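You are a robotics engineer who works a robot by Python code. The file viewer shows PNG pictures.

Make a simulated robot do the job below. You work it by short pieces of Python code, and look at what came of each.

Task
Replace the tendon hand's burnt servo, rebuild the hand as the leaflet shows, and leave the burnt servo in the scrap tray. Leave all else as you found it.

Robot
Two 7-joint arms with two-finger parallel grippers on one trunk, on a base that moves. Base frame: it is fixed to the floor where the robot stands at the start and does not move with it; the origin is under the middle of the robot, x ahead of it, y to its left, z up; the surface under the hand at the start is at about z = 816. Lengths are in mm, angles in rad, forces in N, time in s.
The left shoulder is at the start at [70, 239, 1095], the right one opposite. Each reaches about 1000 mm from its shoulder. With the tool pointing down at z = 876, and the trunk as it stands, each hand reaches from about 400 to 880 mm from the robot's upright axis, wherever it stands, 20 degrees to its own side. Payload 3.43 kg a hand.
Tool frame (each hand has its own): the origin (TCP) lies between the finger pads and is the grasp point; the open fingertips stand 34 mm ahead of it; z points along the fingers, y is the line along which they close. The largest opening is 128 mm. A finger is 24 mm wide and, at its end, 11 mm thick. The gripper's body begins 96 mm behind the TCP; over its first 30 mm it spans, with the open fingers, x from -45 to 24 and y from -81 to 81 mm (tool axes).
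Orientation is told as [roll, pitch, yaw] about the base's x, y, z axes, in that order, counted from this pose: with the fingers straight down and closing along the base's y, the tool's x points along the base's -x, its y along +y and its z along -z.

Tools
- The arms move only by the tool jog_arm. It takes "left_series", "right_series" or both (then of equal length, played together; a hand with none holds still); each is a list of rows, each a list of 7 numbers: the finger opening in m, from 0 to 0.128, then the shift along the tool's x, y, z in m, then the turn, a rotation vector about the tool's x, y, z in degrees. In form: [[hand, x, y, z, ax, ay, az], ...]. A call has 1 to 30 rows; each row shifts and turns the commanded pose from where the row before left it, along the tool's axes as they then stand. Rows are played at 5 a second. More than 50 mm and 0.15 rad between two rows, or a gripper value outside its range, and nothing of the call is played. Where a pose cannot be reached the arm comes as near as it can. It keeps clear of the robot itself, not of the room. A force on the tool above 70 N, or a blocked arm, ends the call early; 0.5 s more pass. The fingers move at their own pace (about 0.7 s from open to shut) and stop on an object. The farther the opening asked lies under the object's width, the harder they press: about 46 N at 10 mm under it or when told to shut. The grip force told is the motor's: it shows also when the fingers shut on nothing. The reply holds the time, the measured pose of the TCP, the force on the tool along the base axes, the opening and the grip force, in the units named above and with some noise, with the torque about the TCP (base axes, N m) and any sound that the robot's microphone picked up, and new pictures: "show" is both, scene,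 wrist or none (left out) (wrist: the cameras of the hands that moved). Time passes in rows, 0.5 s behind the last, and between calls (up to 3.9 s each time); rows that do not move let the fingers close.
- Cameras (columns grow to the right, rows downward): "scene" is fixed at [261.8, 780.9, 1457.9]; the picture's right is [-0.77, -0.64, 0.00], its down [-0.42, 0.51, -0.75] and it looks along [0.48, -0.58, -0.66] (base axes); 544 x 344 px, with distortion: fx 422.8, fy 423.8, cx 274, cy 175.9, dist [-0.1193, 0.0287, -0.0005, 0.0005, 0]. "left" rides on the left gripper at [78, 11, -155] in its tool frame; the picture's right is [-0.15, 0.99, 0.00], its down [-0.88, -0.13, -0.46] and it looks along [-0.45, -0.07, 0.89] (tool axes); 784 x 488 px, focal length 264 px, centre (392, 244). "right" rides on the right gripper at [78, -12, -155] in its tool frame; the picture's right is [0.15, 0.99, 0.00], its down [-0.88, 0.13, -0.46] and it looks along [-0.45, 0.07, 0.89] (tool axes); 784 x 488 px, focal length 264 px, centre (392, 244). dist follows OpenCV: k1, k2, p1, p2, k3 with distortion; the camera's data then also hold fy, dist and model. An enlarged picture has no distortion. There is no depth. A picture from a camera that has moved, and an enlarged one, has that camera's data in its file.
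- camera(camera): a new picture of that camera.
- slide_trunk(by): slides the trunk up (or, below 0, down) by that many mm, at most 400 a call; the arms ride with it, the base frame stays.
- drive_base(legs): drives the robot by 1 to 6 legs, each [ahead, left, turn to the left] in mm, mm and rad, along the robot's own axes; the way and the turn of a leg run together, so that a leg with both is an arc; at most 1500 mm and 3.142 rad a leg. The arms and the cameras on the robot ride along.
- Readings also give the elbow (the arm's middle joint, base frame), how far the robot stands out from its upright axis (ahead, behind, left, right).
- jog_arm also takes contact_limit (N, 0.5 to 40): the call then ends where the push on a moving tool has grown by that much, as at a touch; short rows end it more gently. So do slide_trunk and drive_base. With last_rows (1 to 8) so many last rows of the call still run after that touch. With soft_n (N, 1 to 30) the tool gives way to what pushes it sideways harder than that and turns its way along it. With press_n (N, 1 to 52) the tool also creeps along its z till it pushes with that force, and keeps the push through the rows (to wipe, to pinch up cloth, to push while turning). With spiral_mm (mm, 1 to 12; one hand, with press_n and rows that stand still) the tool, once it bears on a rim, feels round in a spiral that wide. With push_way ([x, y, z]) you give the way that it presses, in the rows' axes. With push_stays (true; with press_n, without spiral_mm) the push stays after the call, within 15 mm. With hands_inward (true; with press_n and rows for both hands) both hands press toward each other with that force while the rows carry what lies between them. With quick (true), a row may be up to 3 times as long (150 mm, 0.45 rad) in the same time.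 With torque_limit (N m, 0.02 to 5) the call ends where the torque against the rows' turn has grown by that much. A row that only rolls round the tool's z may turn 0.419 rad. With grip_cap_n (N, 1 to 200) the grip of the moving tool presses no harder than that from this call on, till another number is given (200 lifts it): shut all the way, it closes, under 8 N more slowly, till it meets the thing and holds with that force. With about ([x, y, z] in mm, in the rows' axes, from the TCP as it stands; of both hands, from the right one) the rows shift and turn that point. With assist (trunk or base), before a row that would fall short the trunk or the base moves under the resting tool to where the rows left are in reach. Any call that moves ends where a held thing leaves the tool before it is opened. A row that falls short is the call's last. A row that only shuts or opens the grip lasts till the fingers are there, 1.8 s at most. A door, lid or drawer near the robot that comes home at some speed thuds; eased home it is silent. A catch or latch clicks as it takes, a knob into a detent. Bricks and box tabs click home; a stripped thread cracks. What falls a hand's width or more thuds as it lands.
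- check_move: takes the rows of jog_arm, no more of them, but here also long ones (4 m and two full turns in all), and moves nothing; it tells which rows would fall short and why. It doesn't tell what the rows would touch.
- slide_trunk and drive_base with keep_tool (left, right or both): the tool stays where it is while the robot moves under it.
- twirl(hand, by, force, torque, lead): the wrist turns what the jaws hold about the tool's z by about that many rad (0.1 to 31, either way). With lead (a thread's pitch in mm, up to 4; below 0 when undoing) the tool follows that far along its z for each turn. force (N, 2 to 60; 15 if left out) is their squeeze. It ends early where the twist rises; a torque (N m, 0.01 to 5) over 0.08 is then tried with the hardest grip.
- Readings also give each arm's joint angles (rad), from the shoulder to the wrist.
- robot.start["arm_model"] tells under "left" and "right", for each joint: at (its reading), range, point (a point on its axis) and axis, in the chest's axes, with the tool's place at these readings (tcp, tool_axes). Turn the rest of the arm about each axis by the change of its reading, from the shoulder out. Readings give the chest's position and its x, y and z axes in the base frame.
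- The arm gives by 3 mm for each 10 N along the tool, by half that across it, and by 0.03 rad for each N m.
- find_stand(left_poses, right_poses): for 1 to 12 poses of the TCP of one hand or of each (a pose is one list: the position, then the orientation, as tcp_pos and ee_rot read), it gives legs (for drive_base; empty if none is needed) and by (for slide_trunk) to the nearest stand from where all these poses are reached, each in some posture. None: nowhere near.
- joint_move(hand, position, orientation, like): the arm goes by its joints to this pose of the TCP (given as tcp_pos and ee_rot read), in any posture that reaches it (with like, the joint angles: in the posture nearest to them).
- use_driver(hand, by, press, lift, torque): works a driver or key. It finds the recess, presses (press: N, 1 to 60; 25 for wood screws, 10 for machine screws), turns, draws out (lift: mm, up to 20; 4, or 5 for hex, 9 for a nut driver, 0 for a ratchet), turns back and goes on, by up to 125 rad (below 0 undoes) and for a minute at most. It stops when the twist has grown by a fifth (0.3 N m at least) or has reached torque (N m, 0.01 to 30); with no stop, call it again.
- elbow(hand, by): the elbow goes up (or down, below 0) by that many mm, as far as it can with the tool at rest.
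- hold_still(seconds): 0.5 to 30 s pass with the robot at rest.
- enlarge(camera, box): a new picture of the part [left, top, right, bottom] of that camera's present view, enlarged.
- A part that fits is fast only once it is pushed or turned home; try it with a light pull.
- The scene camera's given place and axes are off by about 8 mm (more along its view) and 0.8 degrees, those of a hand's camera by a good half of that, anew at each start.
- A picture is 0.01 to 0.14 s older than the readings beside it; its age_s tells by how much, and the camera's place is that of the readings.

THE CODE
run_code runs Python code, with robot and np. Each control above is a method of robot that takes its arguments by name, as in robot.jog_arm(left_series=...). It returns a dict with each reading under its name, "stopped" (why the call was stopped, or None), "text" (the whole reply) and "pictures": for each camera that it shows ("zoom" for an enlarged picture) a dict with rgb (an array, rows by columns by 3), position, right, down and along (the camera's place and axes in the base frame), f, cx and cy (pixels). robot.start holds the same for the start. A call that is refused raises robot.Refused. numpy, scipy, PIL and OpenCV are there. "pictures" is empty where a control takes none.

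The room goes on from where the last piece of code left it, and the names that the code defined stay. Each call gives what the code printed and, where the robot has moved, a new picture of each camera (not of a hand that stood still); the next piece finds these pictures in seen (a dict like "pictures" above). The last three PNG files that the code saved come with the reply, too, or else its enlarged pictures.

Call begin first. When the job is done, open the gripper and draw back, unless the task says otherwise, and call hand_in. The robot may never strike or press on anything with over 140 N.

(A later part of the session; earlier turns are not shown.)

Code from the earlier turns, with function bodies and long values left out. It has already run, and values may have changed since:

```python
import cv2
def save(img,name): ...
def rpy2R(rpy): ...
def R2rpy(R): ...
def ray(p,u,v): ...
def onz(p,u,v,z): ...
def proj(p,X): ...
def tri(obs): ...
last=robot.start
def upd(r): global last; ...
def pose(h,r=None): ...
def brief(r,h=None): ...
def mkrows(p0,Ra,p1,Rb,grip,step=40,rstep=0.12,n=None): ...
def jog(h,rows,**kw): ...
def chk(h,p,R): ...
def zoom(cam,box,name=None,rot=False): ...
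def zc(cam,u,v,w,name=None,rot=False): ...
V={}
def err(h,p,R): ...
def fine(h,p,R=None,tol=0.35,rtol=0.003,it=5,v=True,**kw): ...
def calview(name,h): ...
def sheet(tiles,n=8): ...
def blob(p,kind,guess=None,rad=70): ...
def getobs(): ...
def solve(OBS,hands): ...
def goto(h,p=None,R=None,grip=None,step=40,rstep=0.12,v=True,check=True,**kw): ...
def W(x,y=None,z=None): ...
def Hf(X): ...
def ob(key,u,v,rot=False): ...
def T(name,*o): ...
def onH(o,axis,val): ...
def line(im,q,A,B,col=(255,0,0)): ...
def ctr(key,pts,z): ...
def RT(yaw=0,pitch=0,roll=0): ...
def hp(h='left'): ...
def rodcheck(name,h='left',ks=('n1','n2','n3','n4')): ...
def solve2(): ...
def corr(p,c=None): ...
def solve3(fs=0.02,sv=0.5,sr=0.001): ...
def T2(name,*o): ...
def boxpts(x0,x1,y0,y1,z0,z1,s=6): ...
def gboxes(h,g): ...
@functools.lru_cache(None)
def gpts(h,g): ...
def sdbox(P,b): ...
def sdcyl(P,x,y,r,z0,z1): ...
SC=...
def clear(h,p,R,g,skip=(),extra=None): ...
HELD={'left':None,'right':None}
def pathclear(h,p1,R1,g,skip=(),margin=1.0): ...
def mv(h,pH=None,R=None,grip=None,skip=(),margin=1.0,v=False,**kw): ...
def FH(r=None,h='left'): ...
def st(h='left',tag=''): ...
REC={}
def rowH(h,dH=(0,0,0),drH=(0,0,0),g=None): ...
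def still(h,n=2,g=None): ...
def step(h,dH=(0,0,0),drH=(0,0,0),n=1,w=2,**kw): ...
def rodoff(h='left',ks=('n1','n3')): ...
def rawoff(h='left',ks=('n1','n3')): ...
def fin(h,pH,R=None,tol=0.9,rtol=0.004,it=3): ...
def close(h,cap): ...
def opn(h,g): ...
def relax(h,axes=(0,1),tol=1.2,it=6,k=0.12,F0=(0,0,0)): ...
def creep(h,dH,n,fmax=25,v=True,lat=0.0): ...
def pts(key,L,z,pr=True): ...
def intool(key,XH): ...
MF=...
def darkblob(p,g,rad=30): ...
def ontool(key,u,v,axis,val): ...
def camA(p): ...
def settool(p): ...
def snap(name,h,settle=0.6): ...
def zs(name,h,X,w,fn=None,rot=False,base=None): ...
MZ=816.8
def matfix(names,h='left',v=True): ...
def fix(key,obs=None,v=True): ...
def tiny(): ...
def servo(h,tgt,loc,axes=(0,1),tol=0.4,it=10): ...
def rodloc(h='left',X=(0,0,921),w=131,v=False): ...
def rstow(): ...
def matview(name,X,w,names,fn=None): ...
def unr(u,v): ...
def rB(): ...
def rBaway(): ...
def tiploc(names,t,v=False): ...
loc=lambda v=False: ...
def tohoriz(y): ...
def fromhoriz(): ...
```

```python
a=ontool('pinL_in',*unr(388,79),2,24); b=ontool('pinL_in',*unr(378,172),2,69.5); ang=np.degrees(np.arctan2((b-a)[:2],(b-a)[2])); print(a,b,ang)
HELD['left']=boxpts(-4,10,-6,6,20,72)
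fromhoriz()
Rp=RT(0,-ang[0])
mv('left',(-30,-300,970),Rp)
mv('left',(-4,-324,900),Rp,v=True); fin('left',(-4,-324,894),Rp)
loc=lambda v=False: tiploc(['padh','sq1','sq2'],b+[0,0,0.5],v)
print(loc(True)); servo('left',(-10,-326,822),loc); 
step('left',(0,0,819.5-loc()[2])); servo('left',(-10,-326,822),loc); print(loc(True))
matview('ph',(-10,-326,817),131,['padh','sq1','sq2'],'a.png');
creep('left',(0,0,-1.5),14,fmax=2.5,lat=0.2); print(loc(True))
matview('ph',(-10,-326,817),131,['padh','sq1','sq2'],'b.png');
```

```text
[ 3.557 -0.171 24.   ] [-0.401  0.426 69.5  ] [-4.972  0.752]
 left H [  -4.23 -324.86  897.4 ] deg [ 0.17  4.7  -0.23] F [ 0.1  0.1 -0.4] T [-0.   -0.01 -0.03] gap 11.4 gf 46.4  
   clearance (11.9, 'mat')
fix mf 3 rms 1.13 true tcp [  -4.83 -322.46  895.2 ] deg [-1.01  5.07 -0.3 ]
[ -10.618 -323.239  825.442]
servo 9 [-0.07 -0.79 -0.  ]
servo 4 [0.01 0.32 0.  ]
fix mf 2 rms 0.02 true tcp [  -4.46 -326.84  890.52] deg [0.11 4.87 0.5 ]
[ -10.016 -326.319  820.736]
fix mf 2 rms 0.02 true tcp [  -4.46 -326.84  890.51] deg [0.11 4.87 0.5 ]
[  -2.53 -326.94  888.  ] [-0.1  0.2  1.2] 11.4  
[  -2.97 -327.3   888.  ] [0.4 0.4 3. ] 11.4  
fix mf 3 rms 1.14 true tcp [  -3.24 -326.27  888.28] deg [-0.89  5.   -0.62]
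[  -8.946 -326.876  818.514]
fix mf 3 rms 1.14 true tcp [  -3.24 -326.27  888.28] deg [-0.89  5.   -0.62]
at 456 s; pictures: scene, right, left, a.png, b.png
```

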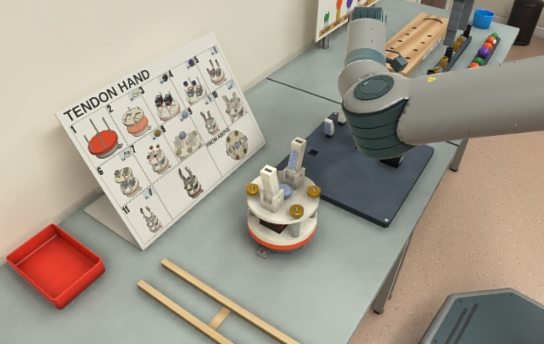

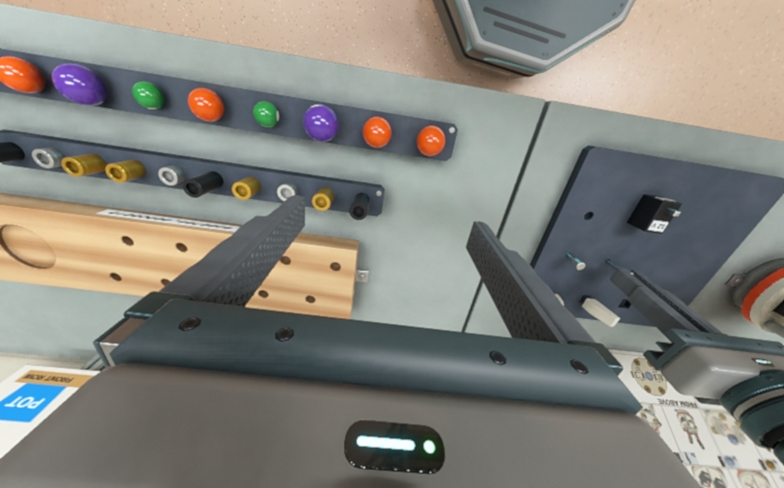

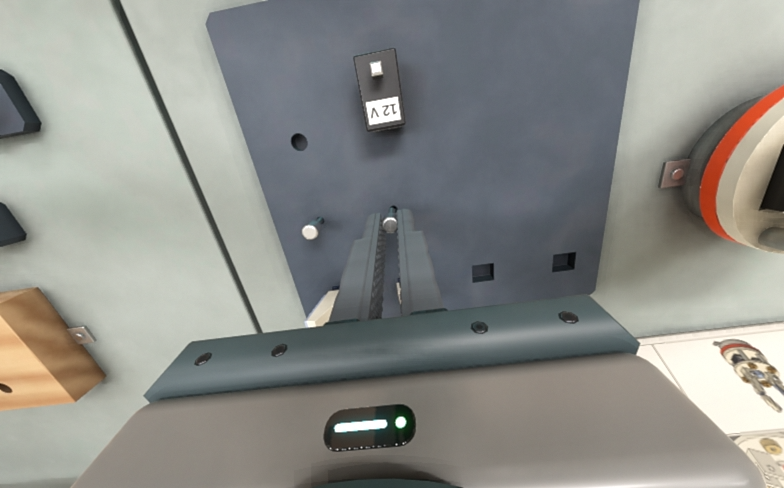

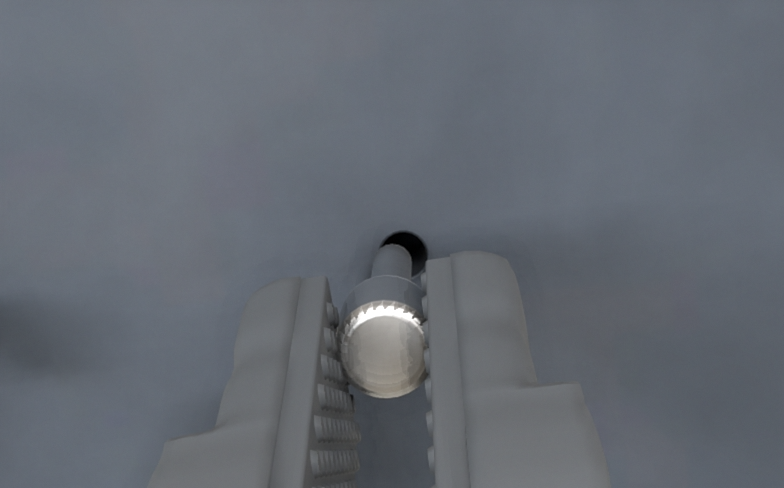

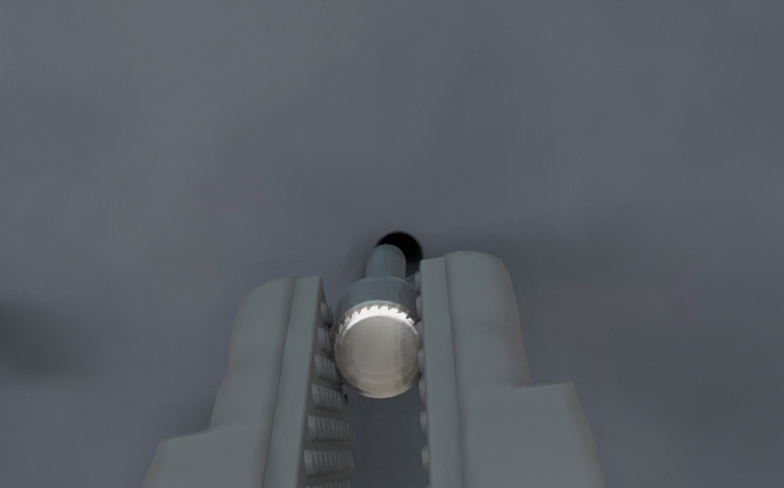

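```python
step('left',(0,0,4)); step('left',(-1.2,1.7,0))
zs('ph','left',W(-10,-326,817),131,'a.png')
creep('left',(0,0,-1.5),14,fmax=2.5,lat=0.2)
zs('ph','left',W(-10,-326,817),131,'b.png');
```

```text
[  -6.04 -325.88  887.6 ] [ 0.3 -0.1 -0.4] 11.4  
[  -5.65 -325.92  887.4 ] [-0.1  0.2 -0.1] 11.4  
[  -4.37 -326.25  886.7 ] [-0.3  0.2 -0.2] 11.4  
[  -4.77 -326.21  884.8 ] [-0.1  0.4 -0.4] 11.4  
[  -4.77 -325.21  883.6 ] [ 0.4 -0.1 -0.3] 11.4  
[  -5.1  -324.47  881.5 ] [ 0.   0.1 -0.2] 11.4  
[  -4.71 -323.61  879.9 ] [ 0.1 -0.5 -0.4] 11.4  
[  -4.62 -323.72  880.2 ] [ 0.3 -0.4  0.1] 11.4  
[  -4.31 -323.65  876.  ] [-0.9 -0.2 -0.1] 11.4  
[  -3.62 -325.73  873.9 ] [-0.1  0.1 -0.5] 11.4  
[  -4.99 -324.38  875.2 ] [ 0.6 -0.2 -0.4] 11.4  
[  -5.   -324.48  874.9 ] [0.9 0.5 3.4] 11.4
at 466 s; pictures: scene, left, a.png, b.png
```

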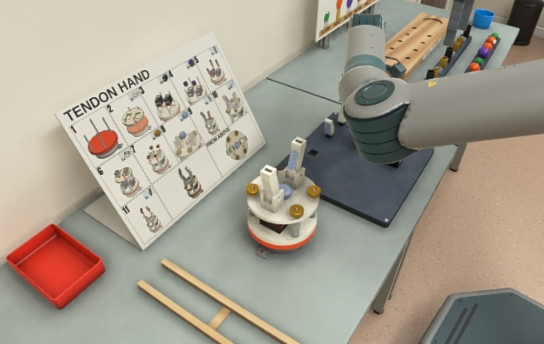

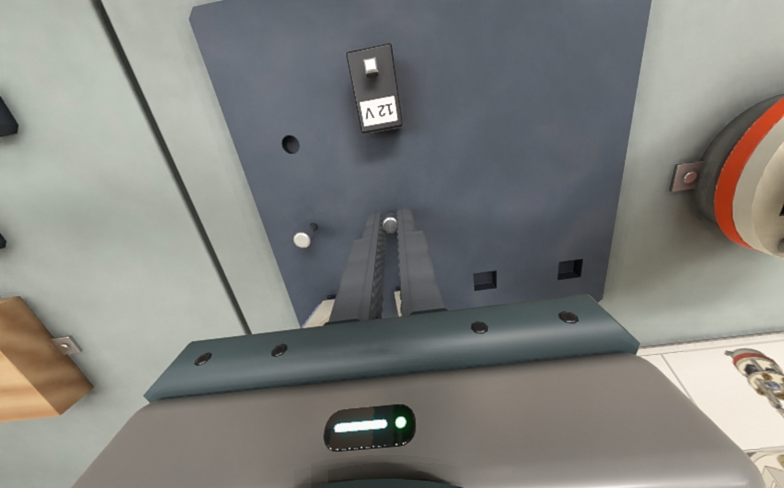

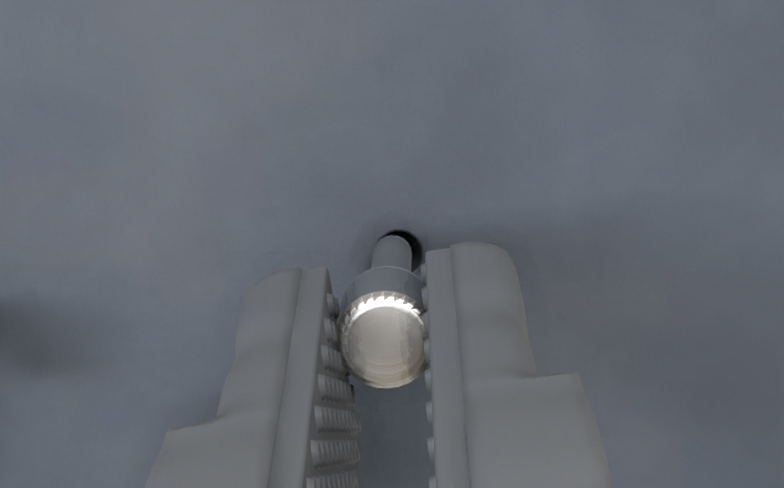

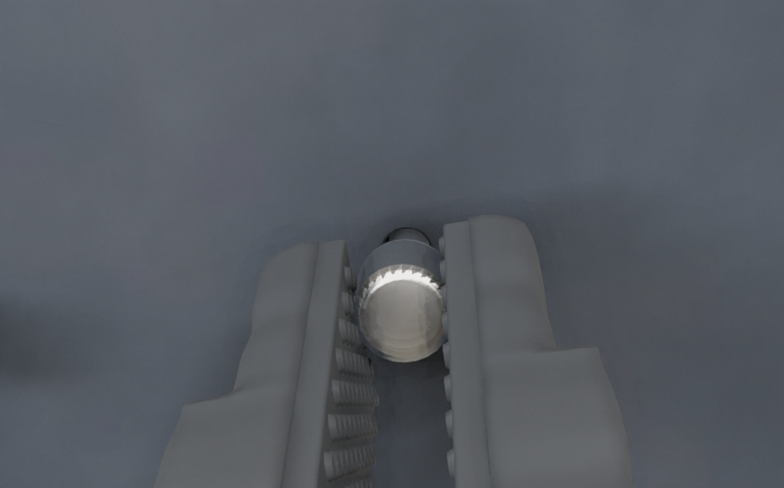

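```python
relax('left',(0,1,2),tol=1.0,k=0.3); REC['pinL_park']=(pose('left'),)
opn('left',0.026); HELD['left']=None; step('left',w=3)
step('left',(0,0,70),n=2); SC['pinLp']=('c',(-10,-326,10,816,851))
mv('left',(-10,-200,1070),RT(-30),grip=0.038)
mv('left',(0,-45,1060),RT(-90),v=True); fin('left',(0,-45,1045),RT(-90))
mv('left',(0,-45,996),RT(-90),contact_limit=4,v=True); fin('left',(0,-45,996),RT(-90))
rodloc(v=True); servo('left',(0,-45,996),rodloc,tol=0.6)
close('left',35); relax('left',(0,1,2),tol=1.5,k=0.25)
REC['proxR_home']=(pose('left'),rodloc(v=True),V['rl']['R'].copy()); zs('proxR_g','left',W(0,-36,960),131,'a.png');
```

```text
relaxed 4 left H [  -3.88 -325.4   873.5 ] deg [ 0.29  4.7  -0.29] F [ 0.9  0.4 -0.1] T [ 0.01 -0.07  0.  ] gap 11.4 gf 46.1  
 left H [  -1.97  -46.67 1056.2 ] deg [  0.     0.23 -90.07] F [-0.   0.7  0.5] T [ 0.03 -0.    0.  ] gap 38.4 gf 0.0  
   clearance (27.5, 'proxR')
 left H [ -0.05 -45.56 996.2 ] deg [ -0.11   0.06 -90.24] F [ 0.5 -0.1 -0.3] T [0.02 0.02 0.01] gap 38.4 gf 0.0  
   clearance (8.8, 'proxR')
fix rl 4 rms 0.01 true tcp [ -0.72 -45.09 996.34] deg [  0.05   0.03 -90.04]
servo 6 [ 0.5  -0.12 -0.  ]
relaxed 0 left H [ -0.37 -44.72 996.8 ] deg [ -0.11   0.06 -90.13] F [-0.2  0.3  0.1] T [-0.01  0.02 -0.01] gap 18.8 gf 31.0  
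fix rl 4 rms 0.00 true tcp [ -0.23 -45.21 996.8 ] deg [ -0.18   0.03 -90.05]
at 492 s; pictures: scene, left, a.png
```

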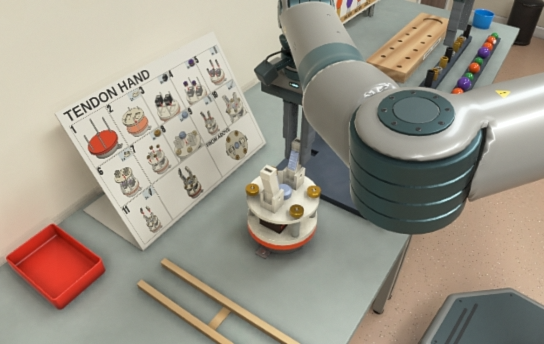

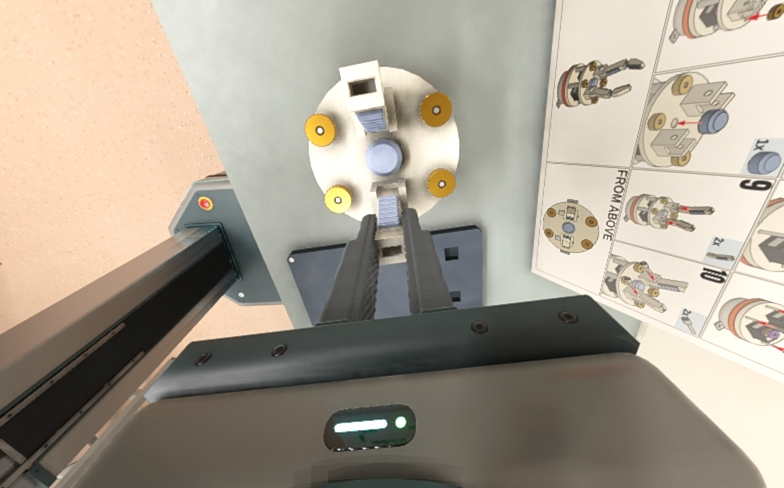

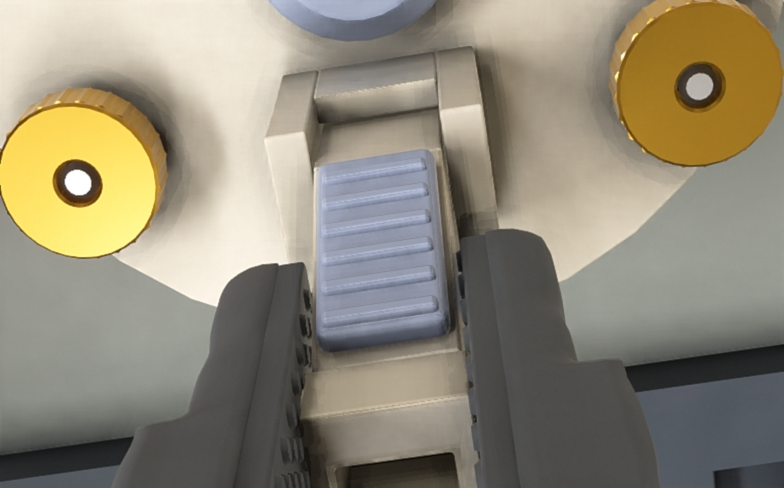

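```python
creep('left',(0,0,3),13,fmax=12,lat=0.2)
del SC['proxR']
zs('proxR_in','left',W(0,-36,990),131,'a.png'); zs('o1','scene',W(0,-36,960),91,'b.png');
```

```text
[  1.68 -43.42 999.3 ] [-0.5 -1.  -0.7] 18.8  
[  1.55 -45.62 999.7 ] [-0.5 -1.1 -0.5] 18.8  
[   0.59  -45.22 1004.4 ] [-0.2 -0.4 -0.2] 18.8  
[  -0.26  -44.63 1008.  ] [-0.6  0.1 -0.9] 18.8  
[   0.39  -44.2  1009.7 ] [-1.   0.3 -0.6] 18.8  
[   0.77  -45.44 1012.7 ] [ 0.1  0.4 -0.8] 18.8  
[   0.24  -44.68 1017.8 ] [-0.2  0.  -0.3] 18.8  
[   0.19  -44.18 1020.5 ] [-0.6 -0.  -0.4] 18.8  
[   0.32  -44.89 1022.  ] [ 0.3  0.4 -0.2] 18.8  
[   0.73  -45.84 1026.3 ] [-0.7  0.1 -0.9] 18.8  
[   0.97  -46.47 1028.2 ] [-1.1  0.5 -0.8] 18.8  
[   1.77  -44.44 1031.6 ] [-0.8  0.1 -0.6] 18.8  
[   0.27  -44.38 1035.5 ] [-0.2  0.2 -0.3] 18.8
at 502 s; pictures: scene, left, a.png, b.png
```

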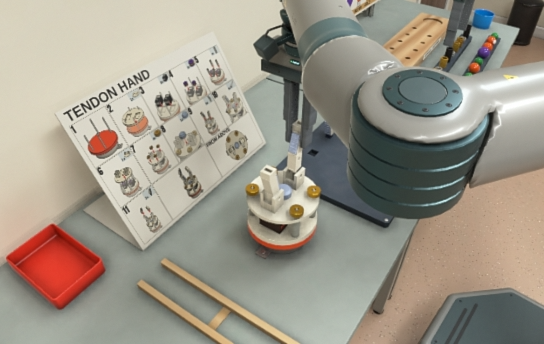

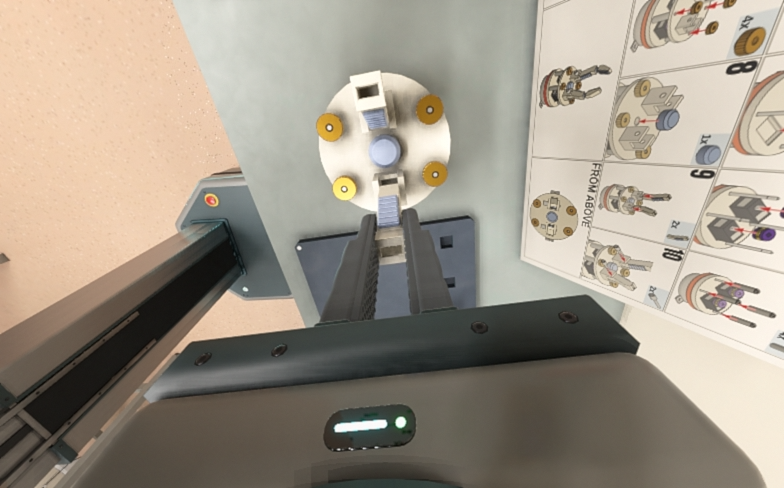

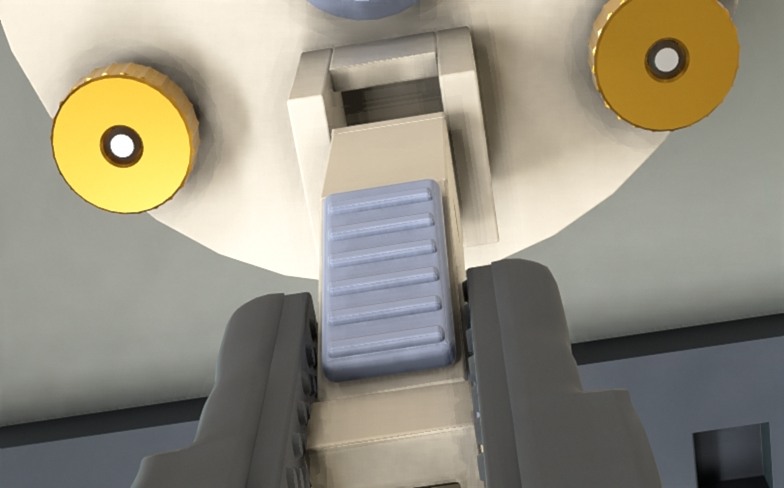

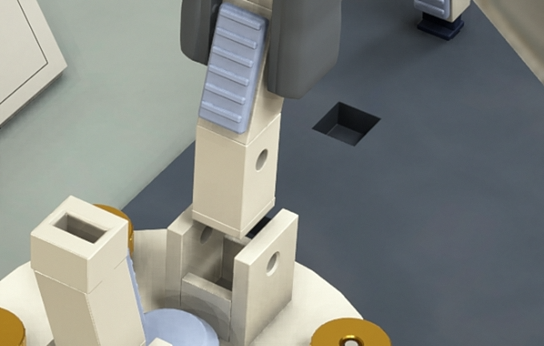

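```python
def rect(cx,cy,sx,sy,z,ang=0):
    c,s=np.cos(np.radians(ang)),np.sin(np.radians(ang))
    P=[np.array([cx+c*a*sx/2-s*b*sy/2,cy+s*a*sx/2+c*b*sy/2,z]) for a,b in((-1,-1),(1,-1),(1,1),(-1,1))]
    return [(P[i],P[(i+1)%4]) for i in range(4)]
def circ(cx,cy,r,z,n=24,a0=0,a1=360):
    t=np.radians(np.linspace(a0,a1,n+1)); P=np.stack([cx+r*np.cos(t),cy+r*np.sin(t),np.full(n+1,z)],1)
    return list(zip(P[:-1],P[1:]))
def edgefit(p,segs,rng=3.0,axes=(0,1),fn=None,sig=1.0):
    q=corr(p); g=cv2.GaussianBlur(p['rgb'].astype(np.float32),(0,0),sig)
    gx=cv2.Sobel(g,cv2.CV_32F,1,0)/8; gy=cv2.Sobel(g,cv2.CV_32F,0,1)/8
    X=[];N=[]
    for a,b in segs:
        L=np.linalg.norm(b-a); n=max(1,int(L/0.8)); d=np.diff(proj(q,[W(a),W(b)]),axis=0)[0]; d/=np.linalg.norm(d)
        for t in (np.arange(n)+0.5)/n: X.append(a+(b-a)*t); N.append([-d[1],d[0]])
    X=np.array(X);N=np.array(N); U=proj(q,W(X))-0.5; E=np.eye(3)[list(axes)]
    J=[proj(q,W(X+e))-0.5-U for e in E]
    def score(S):
        UU=(U[None]+S[:,0,None,None]*J[0][None]+S[:,1,None,None]*J[1][None]).astype(np.float32)
        a=cv2.remap(gx,UU[...,0],UU[...,1],cv2.INTER_LINEAR);b=cv2.remap(gy,UU[...,0],UU[...,1],cv2.INTER_LINEAR)
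        return np.sqrt(np.linalg.norm(a*N[None,:,0,None]+b*N[None,:,1,None],axis=2)).mean(1)
    t=np.arange(-rng,rng+.01,0.12); S=np.stack(np.meshgrid(t,t),-1).reshape(-1,2); sc=score(S); s0=S[sc.argmax()]
    t=np.arange(-.15,.151,0.03); S=s0+np.stack(np.meshgrid(t,t),-1).reshape(-1,2); s2=score(S); d=S[s2.argmax()]@E
    if fn:
        im=p['rgb'].copy()
        for a,b in segs: line(im,q,W(a+d),W(b+d))
        save(im,fn)
    return d,float(s2.max()/np.median(sc))
def tozoomless(p,z,X): return (proj(corr(z),X)-[z['cx'],z['cy']])*p['f']/z['f']+[p['cx'],p['cy']]
def featfix(feats,h='left',v=False,fn=None,rng=4):
    p=snap('mf',h,0); obs=[]
    for i,(c,segs) in enumerate(feats):
        z=zs('tmp2',h,W(c),131,base=p); d,qual=edgefit(z,segs,rng,fn=(fn if i==0 else None))
        if v: print('  feat',c,d.round(2),'q %.2f'%qual)
        if qual>1.35: obs.append((W(c),tozoomless(p,z,W(np.array(c)+d))))
    if not obs: raise RuntimeError('no features')
    fix('mf',obs,v); return Hf(p['tcp'])
def sqf(k): return ((*MF[k],MZ),rect(*MF[k],20,22.4,MZ))
def holef(k,r): return ((*MF[k],MZ),circ(*MF[k],r,MZ))
HELD['left']=boxpts(-14,20,-9.5,9.5,-4,89)
step('left',(0,0,25)); mv('left',(70,-200,1040),RT(-90)); mv('left',(70,-253,925),RT(-90),v=True)
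featfix([sqf('sq2'),holef('padh',7)],v=True,fn='a.png')
zs('o1','left',W(70,-246,MZ),131,'b.png');
```

```text
left H [  70.62 -251.73  927.7 ] deg [  0.11   0.11 -90.13] F [ 0.2 -0.2  0.4] T [-0.01  0.    0.02] gap 18.8 gf 31.4  
   clearance (20.0, 'mat')
  feat (70, -176, 816.8) [0.68 4.07 0.  ] q 3.29
  feat (-80, -396, 816.8) [1.49 1.76 0.  ] q 4.50
fix mf 2 rms 0.03 true tcp [  69.82 -256.49  926.64] deg [  0.17   0.01 -90.48]
at 507 s; pictures: scene, left, a.png, b.png
```

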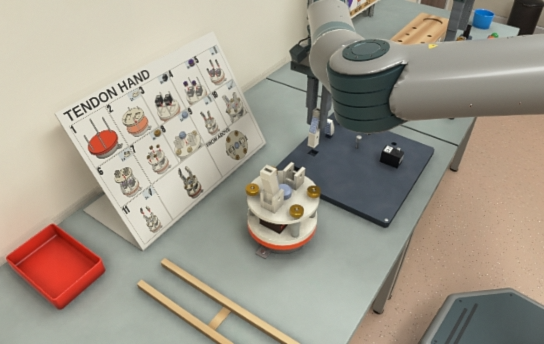

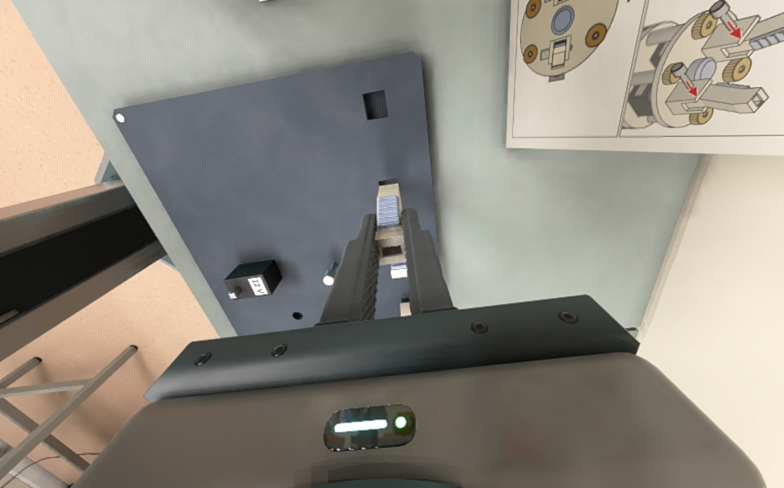

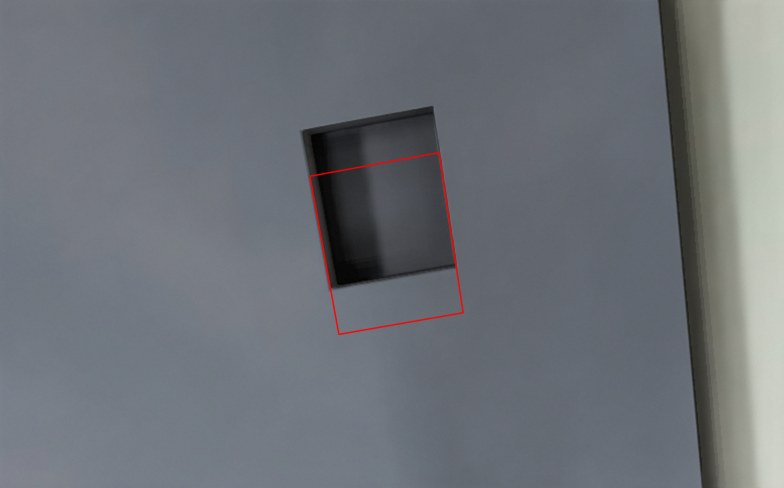

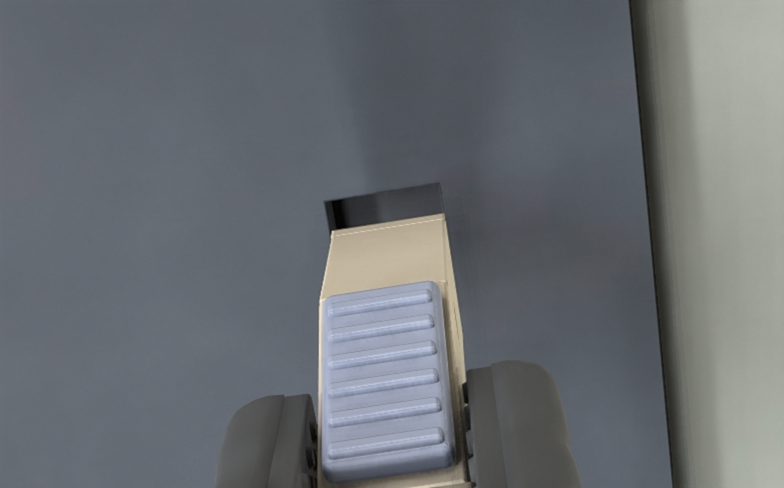

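```python
MF['sq2']=(70,-166)
loc=lambda v=False: featfix([sqf('sq2'),holef('padh',7)],v=v)
featfix([sqf('sq2'),holef('padh',7)],v=True); pts('o1',[(324,202),(439,183)],MZ); V['o1'].update({k:V['mf'][k] for k in('position','right','down','along')}); pts('o1',[(324,202),(439,183)],MZ)
print('foot edge',ontool('o1',331,232,2,88),ontool('o1',443,214,2,88))
step('left',(0,0,-17)); servo('left',(70,-255.4,909),loc); loc(True)
creep('left',(0,0,-1.5),16,fmax=3,lat=0.2); loc(True)
zs('o1','left',W(70,-246,MZ),131,'b.png');
```

```text
feat (70, -166, 816.8) [0.68 0.38 0.  ] q 4.91
  feat (-80, -396, 816.8) [1.49 1.76 0.  ] q 4.52
fix mf 2 rms 0.01 true tcp [  70.64 -252.87  929.57] deg [  0.14   0.01 -90.05]
o1 [[60.5, -234.1], [80.6, -234.0]] ctr [  70.55 -234.09  816.8 ]
o1 [[59.8, -234.9], [80.0, -234.8]] ctr [  69.89 -234.84  816.8 ]
foot edge [17.971 -9.351 88.   ] [18.052  8.763 88.   ]
servo 7 [ 0.34 -0.13 -0.  ]
  feat (70, -166, 816.8) [-0.46  0.44  0.  ] q 4.72
  feat (-80, -396, 816.8) [-0.52  0.47  0.  ] q 3.67
fix mf 2 rms 0.00 true tcp [  69.66 -255.27  911.42] deg [  0.1    0.03 -90.02]
[  71.54 -252.63  909.5 ] [ 0.2 -0.2 -1.1] 18.8  
[  69.43 -254.63  906.7 ] [-0.1  0.  -0.6] 18.8  
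[  70.4  -253.92  906.5 ] [-0.2 -0.1 -0.4] 18.8  
[  70.64 -254.55  903.1 ] [ 0.1 -0.3 -0.4] 18.8  
[  69.57 -254.24  903.1 ] [ 0.2  0.1 -0.3] 18.8  
[  70.4  -253.92  901.6 ] [-0.  -0.2 -0.7] 18.8  
[  70.34 -255.53  899.6 ] [-0.   0.7 -0.2] 18.8  
[  71.1 -256.   897.7] [-0.1  0.8 -0.3] 18.8  
[  69.48 -254.13  896.2 ] [ 0.4  0.8 -0.6] 18.8  
[  70.18 -255.11  895.2 ] [-0.1  2.3  0.3] 18.8  
[  70.41 -255.83  894.3 ] [-0.1  2.2  0.4] 18.8  
[  70.37 -254.22  892.6 ] [0.4 1.9 1.1] 18.8  
[  70.31 -253.81  892.6 ] [0.2 0.1 3.9] 18.8  
  feat (70, -166, 816.8) [1.13 0.77 0.  ] q 5.18
  feat (-80, -396, 816.8) [1.13 2.09 0.  ] q 2.50
fix mf 2 rms 0.01 true tcp [  69.21 -255.64  894.34] deg [  0.01  -0.14 -90.05]
at 523 s; pictures: scene, left, b.png
```

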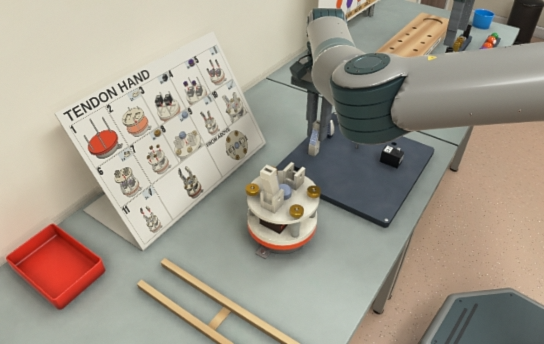

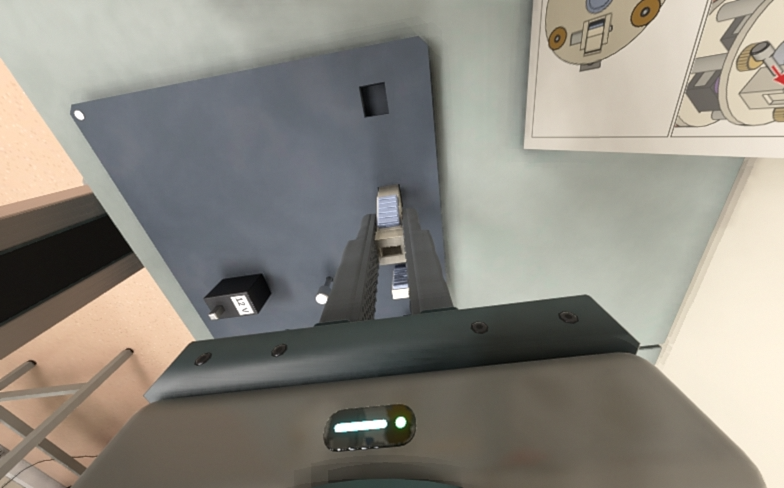

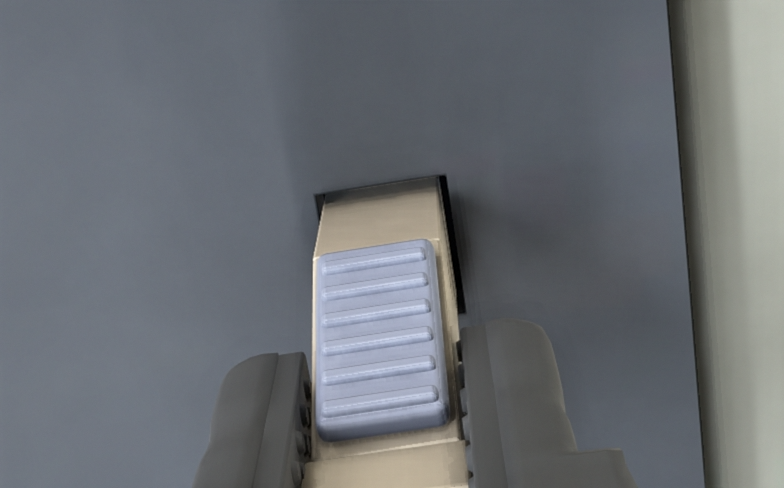

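```python
relax('left',(0,1,2),tol=1.0,k=0.3,F0=(0,0,-0.4)); REC['proxR_park']=(pose('left'),loc(True))
opn('left',0.038); HELD['left']=None; step('left',w=3)
zs('proxR_parked','left',W(70,-246,850),131,'a.png')
step('left',(0,0,70),n=2); SC['proxRp']=('b',(60,80,-270,-232,816,898))
mv('left',(40,-120,1070),RT(-20))
mv('left',(0,45,1060),RT(90),v=True); fin('left',(0,45,1045),RT(90))
mv('left',(0,45,996),RT(90),contact_limit=4,v=True); fin('left',(0,45,996),RT(90))
servo('left',(0,45,996),rodloc,tol=0.6)
close('left',35); relax('left',(0,1,2),tol=1.5,k=0.25)
REC['proxL_home']=(pose('left'),rodloc(v=True),V['rl']['R'].copy()); zs('proxL_g','left',W(0,36,960),131)
creep('left',(0,0,4),11,fmax=12,lat=0.2,v=False); st()
del SC['proxL']; HELD['left']=boxpts(-14,20,-9.5,9.5,-4,89)
zs('proxL_in','left',W(0,36,990),131,'b.png');
```

```text
relaxed 3 left H [  70.27 -254.21  892.2 ] deg [ -0.11  -0.34 -90.01] F [ 0.1  0.1 -0.3] T [-0.   -0.02  0.  ] gap 18.8 gf 31.5  
  feat (70, -166, 816.8) [0.74 1.16 0.  ] q 4.92
  feat (-80, -396, 816.8) [1.31 2.33 0.  ] q 2.87
fix mf 2 rms 0.00 true tcp [  69.22 -254.76  894.77] deg [ -0.13  -0.34 -90.03]
 left H [  -1.83   45.99 1061.1 ] deg [ 0.4   0.29 90.07] F [-0.2 -0.6 -0.6] T [-0.01  0.03  0.  ] gap 38.0 gf 0.1  
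   clearance (27.1, 'proxL')
 left H [ -1.17  43.51 993.9 ] deg [ 0.29  0.17 90.13] F [-0.5  0.2  0.4] T [0.   0.01 0.03] gap 38.0 gf 0.0  
   clearance (8.9, 'proxL')
servo 1 [ 0.1   0.16 -0.  ]
relaxed 0 left H [  0.1   45.19 997.2 ] deg [ 0.11 -0.17 90.01] F [-0.4  0.   0.4] T [-0.    0.08  0.  ] gap 18.7 gf 31.8  
fix rl 4 rms 0.01 true tcp [ -0.23  45.28 997.57] deg [ 0.14  0.03 90.06]
 left H [  -0.62   46.97 1041.3 ] deg [ 0.06  0.11 90.07] F [-0.2 -0.2 -0.2] T [ 0.01 -0.   -0.03] gap 18.7 gf 31.7
at 555 s; pictures: scene, left, a.png, b.png
```

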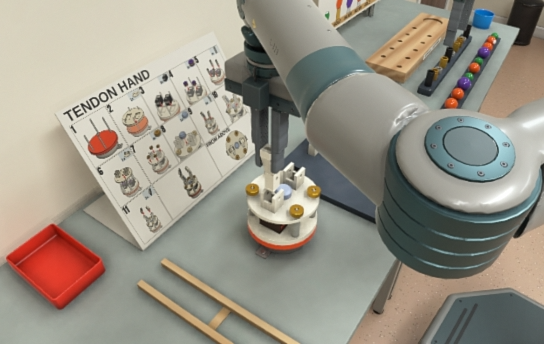

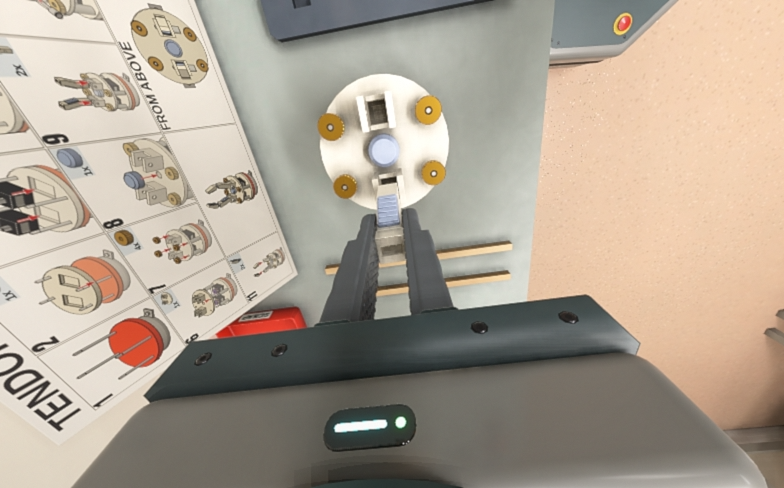

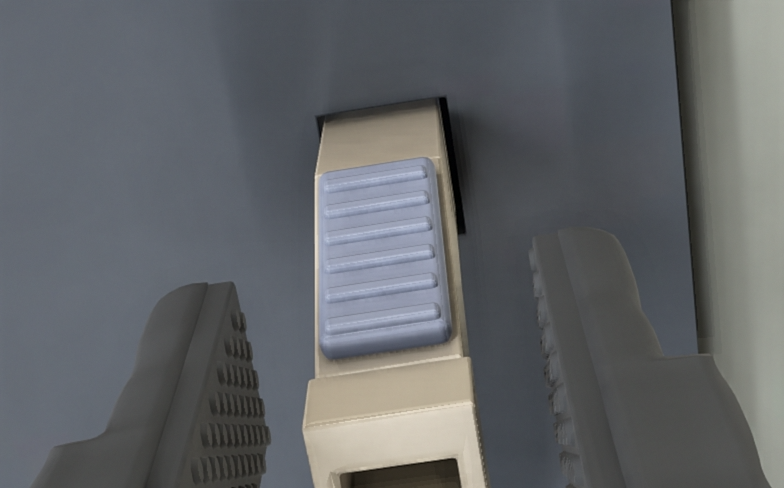

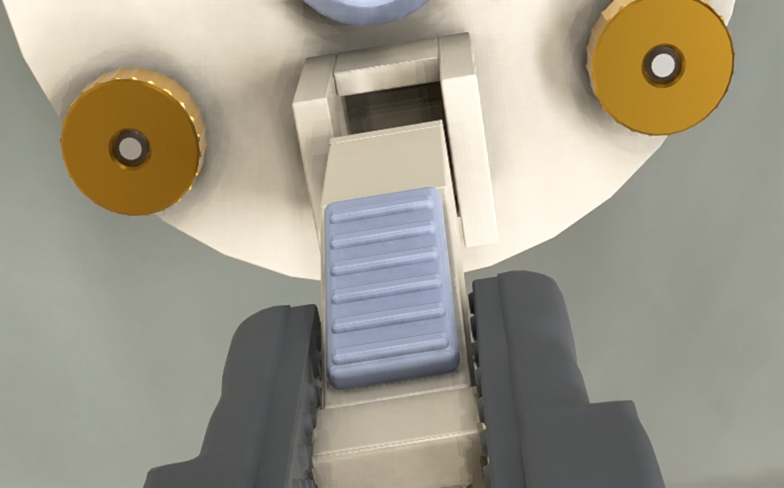

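```python
e=[ontool('proxL_in',329,139,2,88),ontool('proxL_in',442,121,2,88)]; print(e,[ontool('proxR_in',331,130,2,88),ontool('proxR_in',443,113,2,88)])
step('left',(0,0,20)); mv('left',(70,-130,1050),RT(90)); mv('left',(70,-150,925),RT(90),v=True)
def sqnear(k,s):
    x,y=MF[k]; y0=y+s*11.2; P=lambda a,b:np.array([a,b,MZ])
    return ((x,y0,MZ),[(P(x-10,y0),P(x+10,y0)),(P(x-10,y0),P(x-10,y0-s*5)),(P(x+10,y0),P(x+10,y0-s*5))])
featfix([sqnear('sq2',-1),holef('padh',7),((-167.1,-137.8,MZ),circ(-167.1,-137.8,4,MZ))][:2],v=True,fn='a.png')
for nm,X in (('d1',(-167.1,-137.8,MZ)),('d2',(106.5,-431.7,MZ))):
    z=zs('tmp2','left',W(X),131); z.update({k:V['mf'][k] for k in('position','right','down','along')}); print(nm,edgefit(z,circ(X[0],X[1],4,MZ),4))
```

```text
[array([19.442, -9.796, 88.   ]), array([19.487,  8.359, 88.   ])] [array([18.774, -8.642, 88.   ]), array([18.69 ,  9.343, 88.   ])]
 left H [  70.23 -151.48  926.4 ] deg [-0.17 -0.06 90.07] F [-0.  -0.3 -0.3] T [-0.04 -0.02  0.01] gap 18.7 gf 31.4  
   clearance (20.0, 'mat')
  feat (70, -177.2, 816.8) [-0.07  1.07  0.  ] q 6.56
code68:28: RuntimeWarning: invalid value encountered in scalar divide
  return d,float(s2.max()/np.median(sc))
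  feat (-80, -396, 816.8) [-4.15 -4.15  0.  ] q nan
fix mf 1 rms 0.00 true tcp [  71.02 -152.92  927.3 ] deg [-0.19 -0.19 90.15]
d1 (array([ 0.86, -0.85,  0.  ]), 2.7409847951309385)
d2 (array([-4.15, -4.15,  0.  ]), nan)
at 560 s; pictures: scene, left, a.png
```

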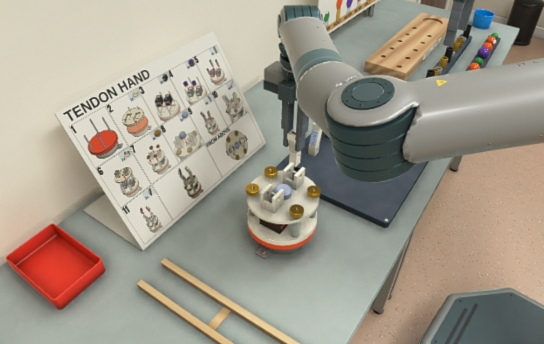

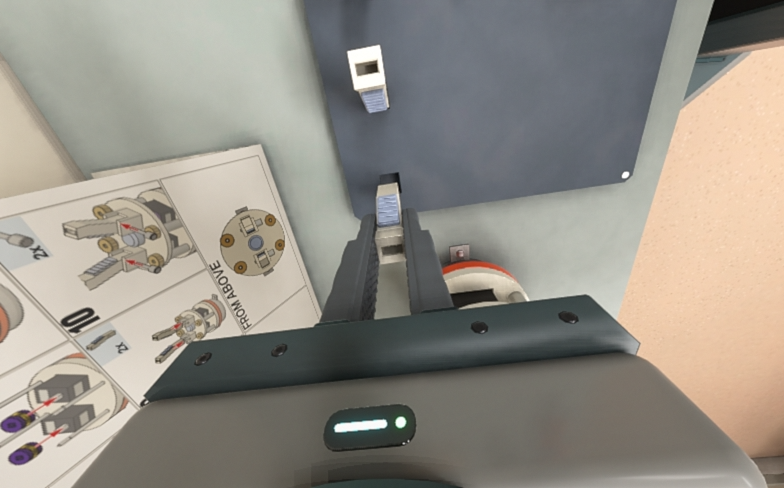

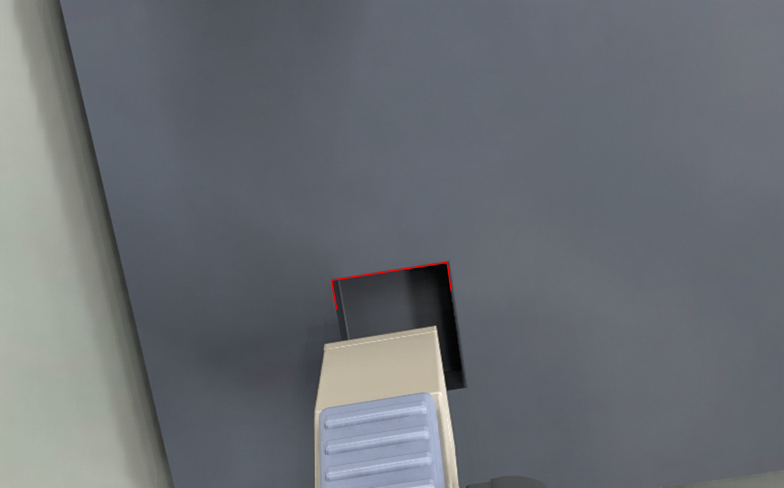

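```python
z=zs('o1','left',W(70,-177.2,MZ),131); e=np.array([ontool('o1',325,345,2,88),ontool('o1',436,327,2,88)]); print(e)
foot=e.mean(0)-[9.8,0,0]
def footloc(feats,t,v=False):
    featfix(feats,v=v); p=V['mf']; return Hf(p['tcp']+p['R']@np.array(t,float))
loc=lambda v=False: footloc([sqnear('sq2',-1)],foot,v)
step('left',(0,0,-9)); servo('left',(70,-166,0),loc); print(loc(True))
creep('left',(0,0,-2),16,fmax=3,lat=0.2)
zs('o1','left',W(70,-166,MZ),131,'b.png');
```

```text
[[19.379 -9.559 88.   ]
 [19.474  8.383 88.   ]]
servo 4 [ 0.17 -0.35 -0.  ]
  feat (70, -177.2, 816.8) [0.38 1.61 0.  ] q 5.53
fix mf 1 rms 0.01 true tcp [  68.95 -156.15  917.4 ] deg [-0.19 -0.08 90.07]
[  69.835 -165.653  829.389]
[  69.   -154.68  915.1 ] [-0.6  0.3 -0.1] 18.7  
[  69.41 -153.61  912.5 ] [-0.1  0.2 -0.4] 18.7  
[  69.97 -155.98  910.9 ] [-0.2 -0.2 -0.4] 18.7  
[  69.42 -154.52  908.9 ] [-0.7 -0.4 -0.7] 18.7  
[  69.73 -154.45  903.8 ] [-0.2  0.1 -0.8] 18.7  
[  69.33 -153.4   904.5 ] [ 0.2 -0.1 -0.4] 18.7  
[  68.34 -154.21  901.3 ] [-0.2  0.1 -0.3] 18.7  
[  69.58 -153.93  900.6 ] [ 0.1 -0.1 -0.2] 18.7  
[  68.81 -154.56  897.4 ] [ 0.1 -0.4 -0.6] 18.7  
[  69.47 -156.03  896.  ] [ 0.3  0.1 -0.8] 18.7  
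[  69.25 -153.19  895.2 ] [-0.6  0.3 -0.4] 18.7  
[  70.28 -154.91  892.5 ] [0.2 0.1 0.3] 18.7  
[  70.08 -154.99  892.5 ] [0.1 0.8 3.9] 18.7
at 572 s; pictures: scene, left, b.png
```

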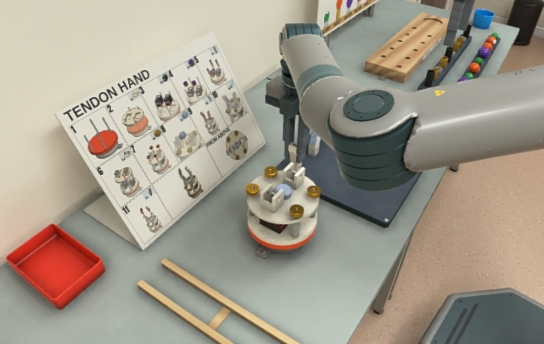

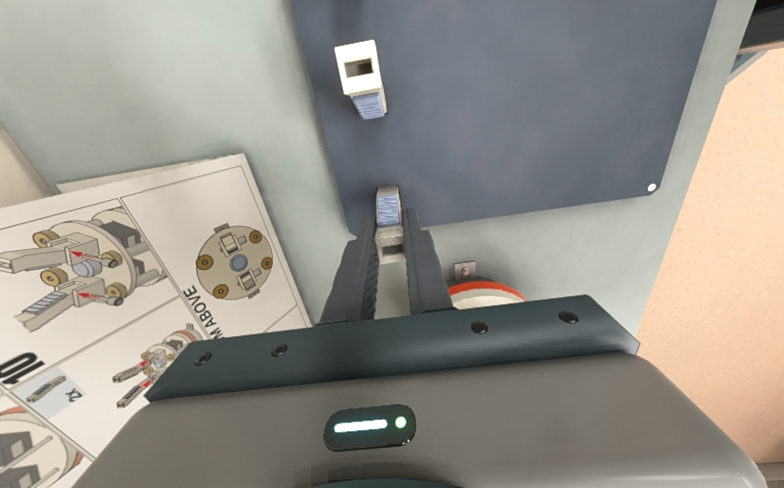

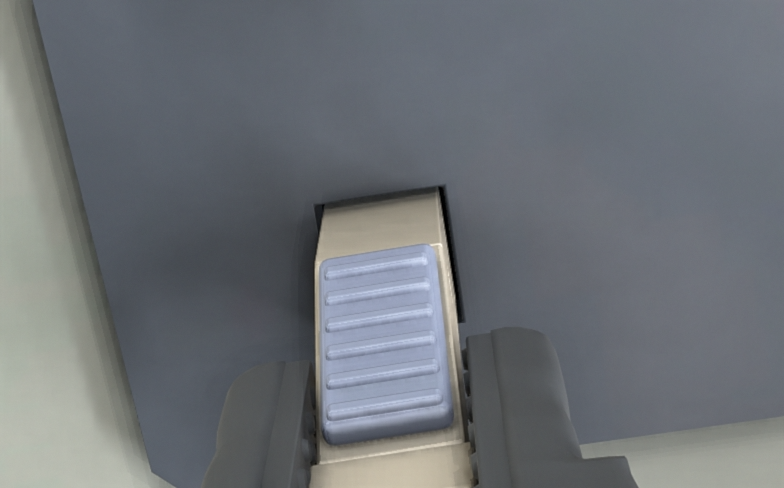

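```python
relax('left',(0,1,2),tol=1.0,k=0.3,F0=(0,0,-0.4)); REC['proxL_park']=(pose('left'),)
opn('left',0.038); HELD['left']=None; step('left',w=3)
zs('proxL_parked','left',W(70,-166,850),131)
step('left',(0,0,70),n=2); SC['proxLp']=('b',(60,80,-180,-142,816,898))
mv('left',(30,-80,1010),RT(90),grip=0.042)
mv('left',(0,0,990),RT(90),v=True); fin('left',(0,0,980),RT(90)); servo('left',(0,0,980),rodloc,tol=0.8)
mv('left',(0,0,947),RT(90),contact_limit=3,v=True); servo('left',(0,0,944.8),rodloc,axes=(0,1,2),tol=0.8); st()
close('left',35); relax('left',(0,1,2),tol=1.5,k=0.25)
REC['pad_home']=(pose('left'),rodloc(v=True)); zs('pad_g','left',W(0,0,915),131,'a.png')
creep('left',(0,0,2),10,fmax=22,lat=0.15)
zs('o1','scene',W(0,0,930),91,'b.png');
```

```text
relaxed 3 left H [  70.34 -154.31  893.1 ] deg [-0.17  0.   90.07] F [ 0.2 -0.5  0.1] T [-0.01 -0.01  0.  ] gap 18.7 gf 31.4  
 left H [  1.15  -0.05 990.7 ] deg [-0.11 -0.11 90.01] F [0.4 0.2 1. ] T [-0.01 -0.03  0.03] gap 41.8 gf 0.0  
   clearance (16.5, 'clevR')
servo 1 [ 0.37  0.26 -0.  ]
 left H [  1.45  -1.99 948.2 ] deg [ 0.17 -0.06 90.01] F [ 0.1 -0.5 -0.3] T [0.01 0.01 0.04] gap 41.8 gf 0.1  
   clearance (5.5, 'palm')
servo 1 [-0.27 -0.36 -0.56]
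 left H [  1.45   1.93 946.4 ] deg [ 0.06 -0.17 90.01] F [-0.7 -0.2 -0.2] T [-0.   -0.03 -0.01] gap 41.8 gf 0.0  
relaxed 2 left H [  1.     1.48 946.2 ] deg [-0.17  0.06 89.95] F [-1.1  0.  -0. ] T [-0.01  0.03 -0.03] gap 30.3 gf 32.1  
fix rl 3 rms 0.01 true tcp [ -0.11   0.03 945.3 ] deg [-0.25 -0.03 89.98]
[  1.     1.48 946.2 ] [-1.1  1.  -0.3] 30.3  
[  1.33  -1.17 947.4 ] [-2.   2.  -0.8] 30.3 ['heard: pop'] 
[  0.96  -0.93 949.7 ] [-0.4  1.9 -1.7] 30.3  
[ -1.03   0.27 950.7 ] [-0.1 -0.2 -0.1] 30.3  
[ -1.88   0.86 953.2 ] [-0.6 -0.4 -0.3] 30.3  
[ -0.22   0.39 954.9 ] [ 0.4 -0.  -0.1] 30.3  
[ -1.54   1.23 957.3 ] [ 0.2  0.4 -0. ] 30.3  
[ -1.07   0.88 959.5 ] [-0.4  0.3  0.2] 30.3  
[ -0.37  -0.09 962.  ] [-0.2  0.3 -0.3] 30.3  
[ -0.76   0.95 964.2 ] [-0.1  0.   0.1] 30.3
at 600 s; pictures: scene, left, a.png, b.png
```

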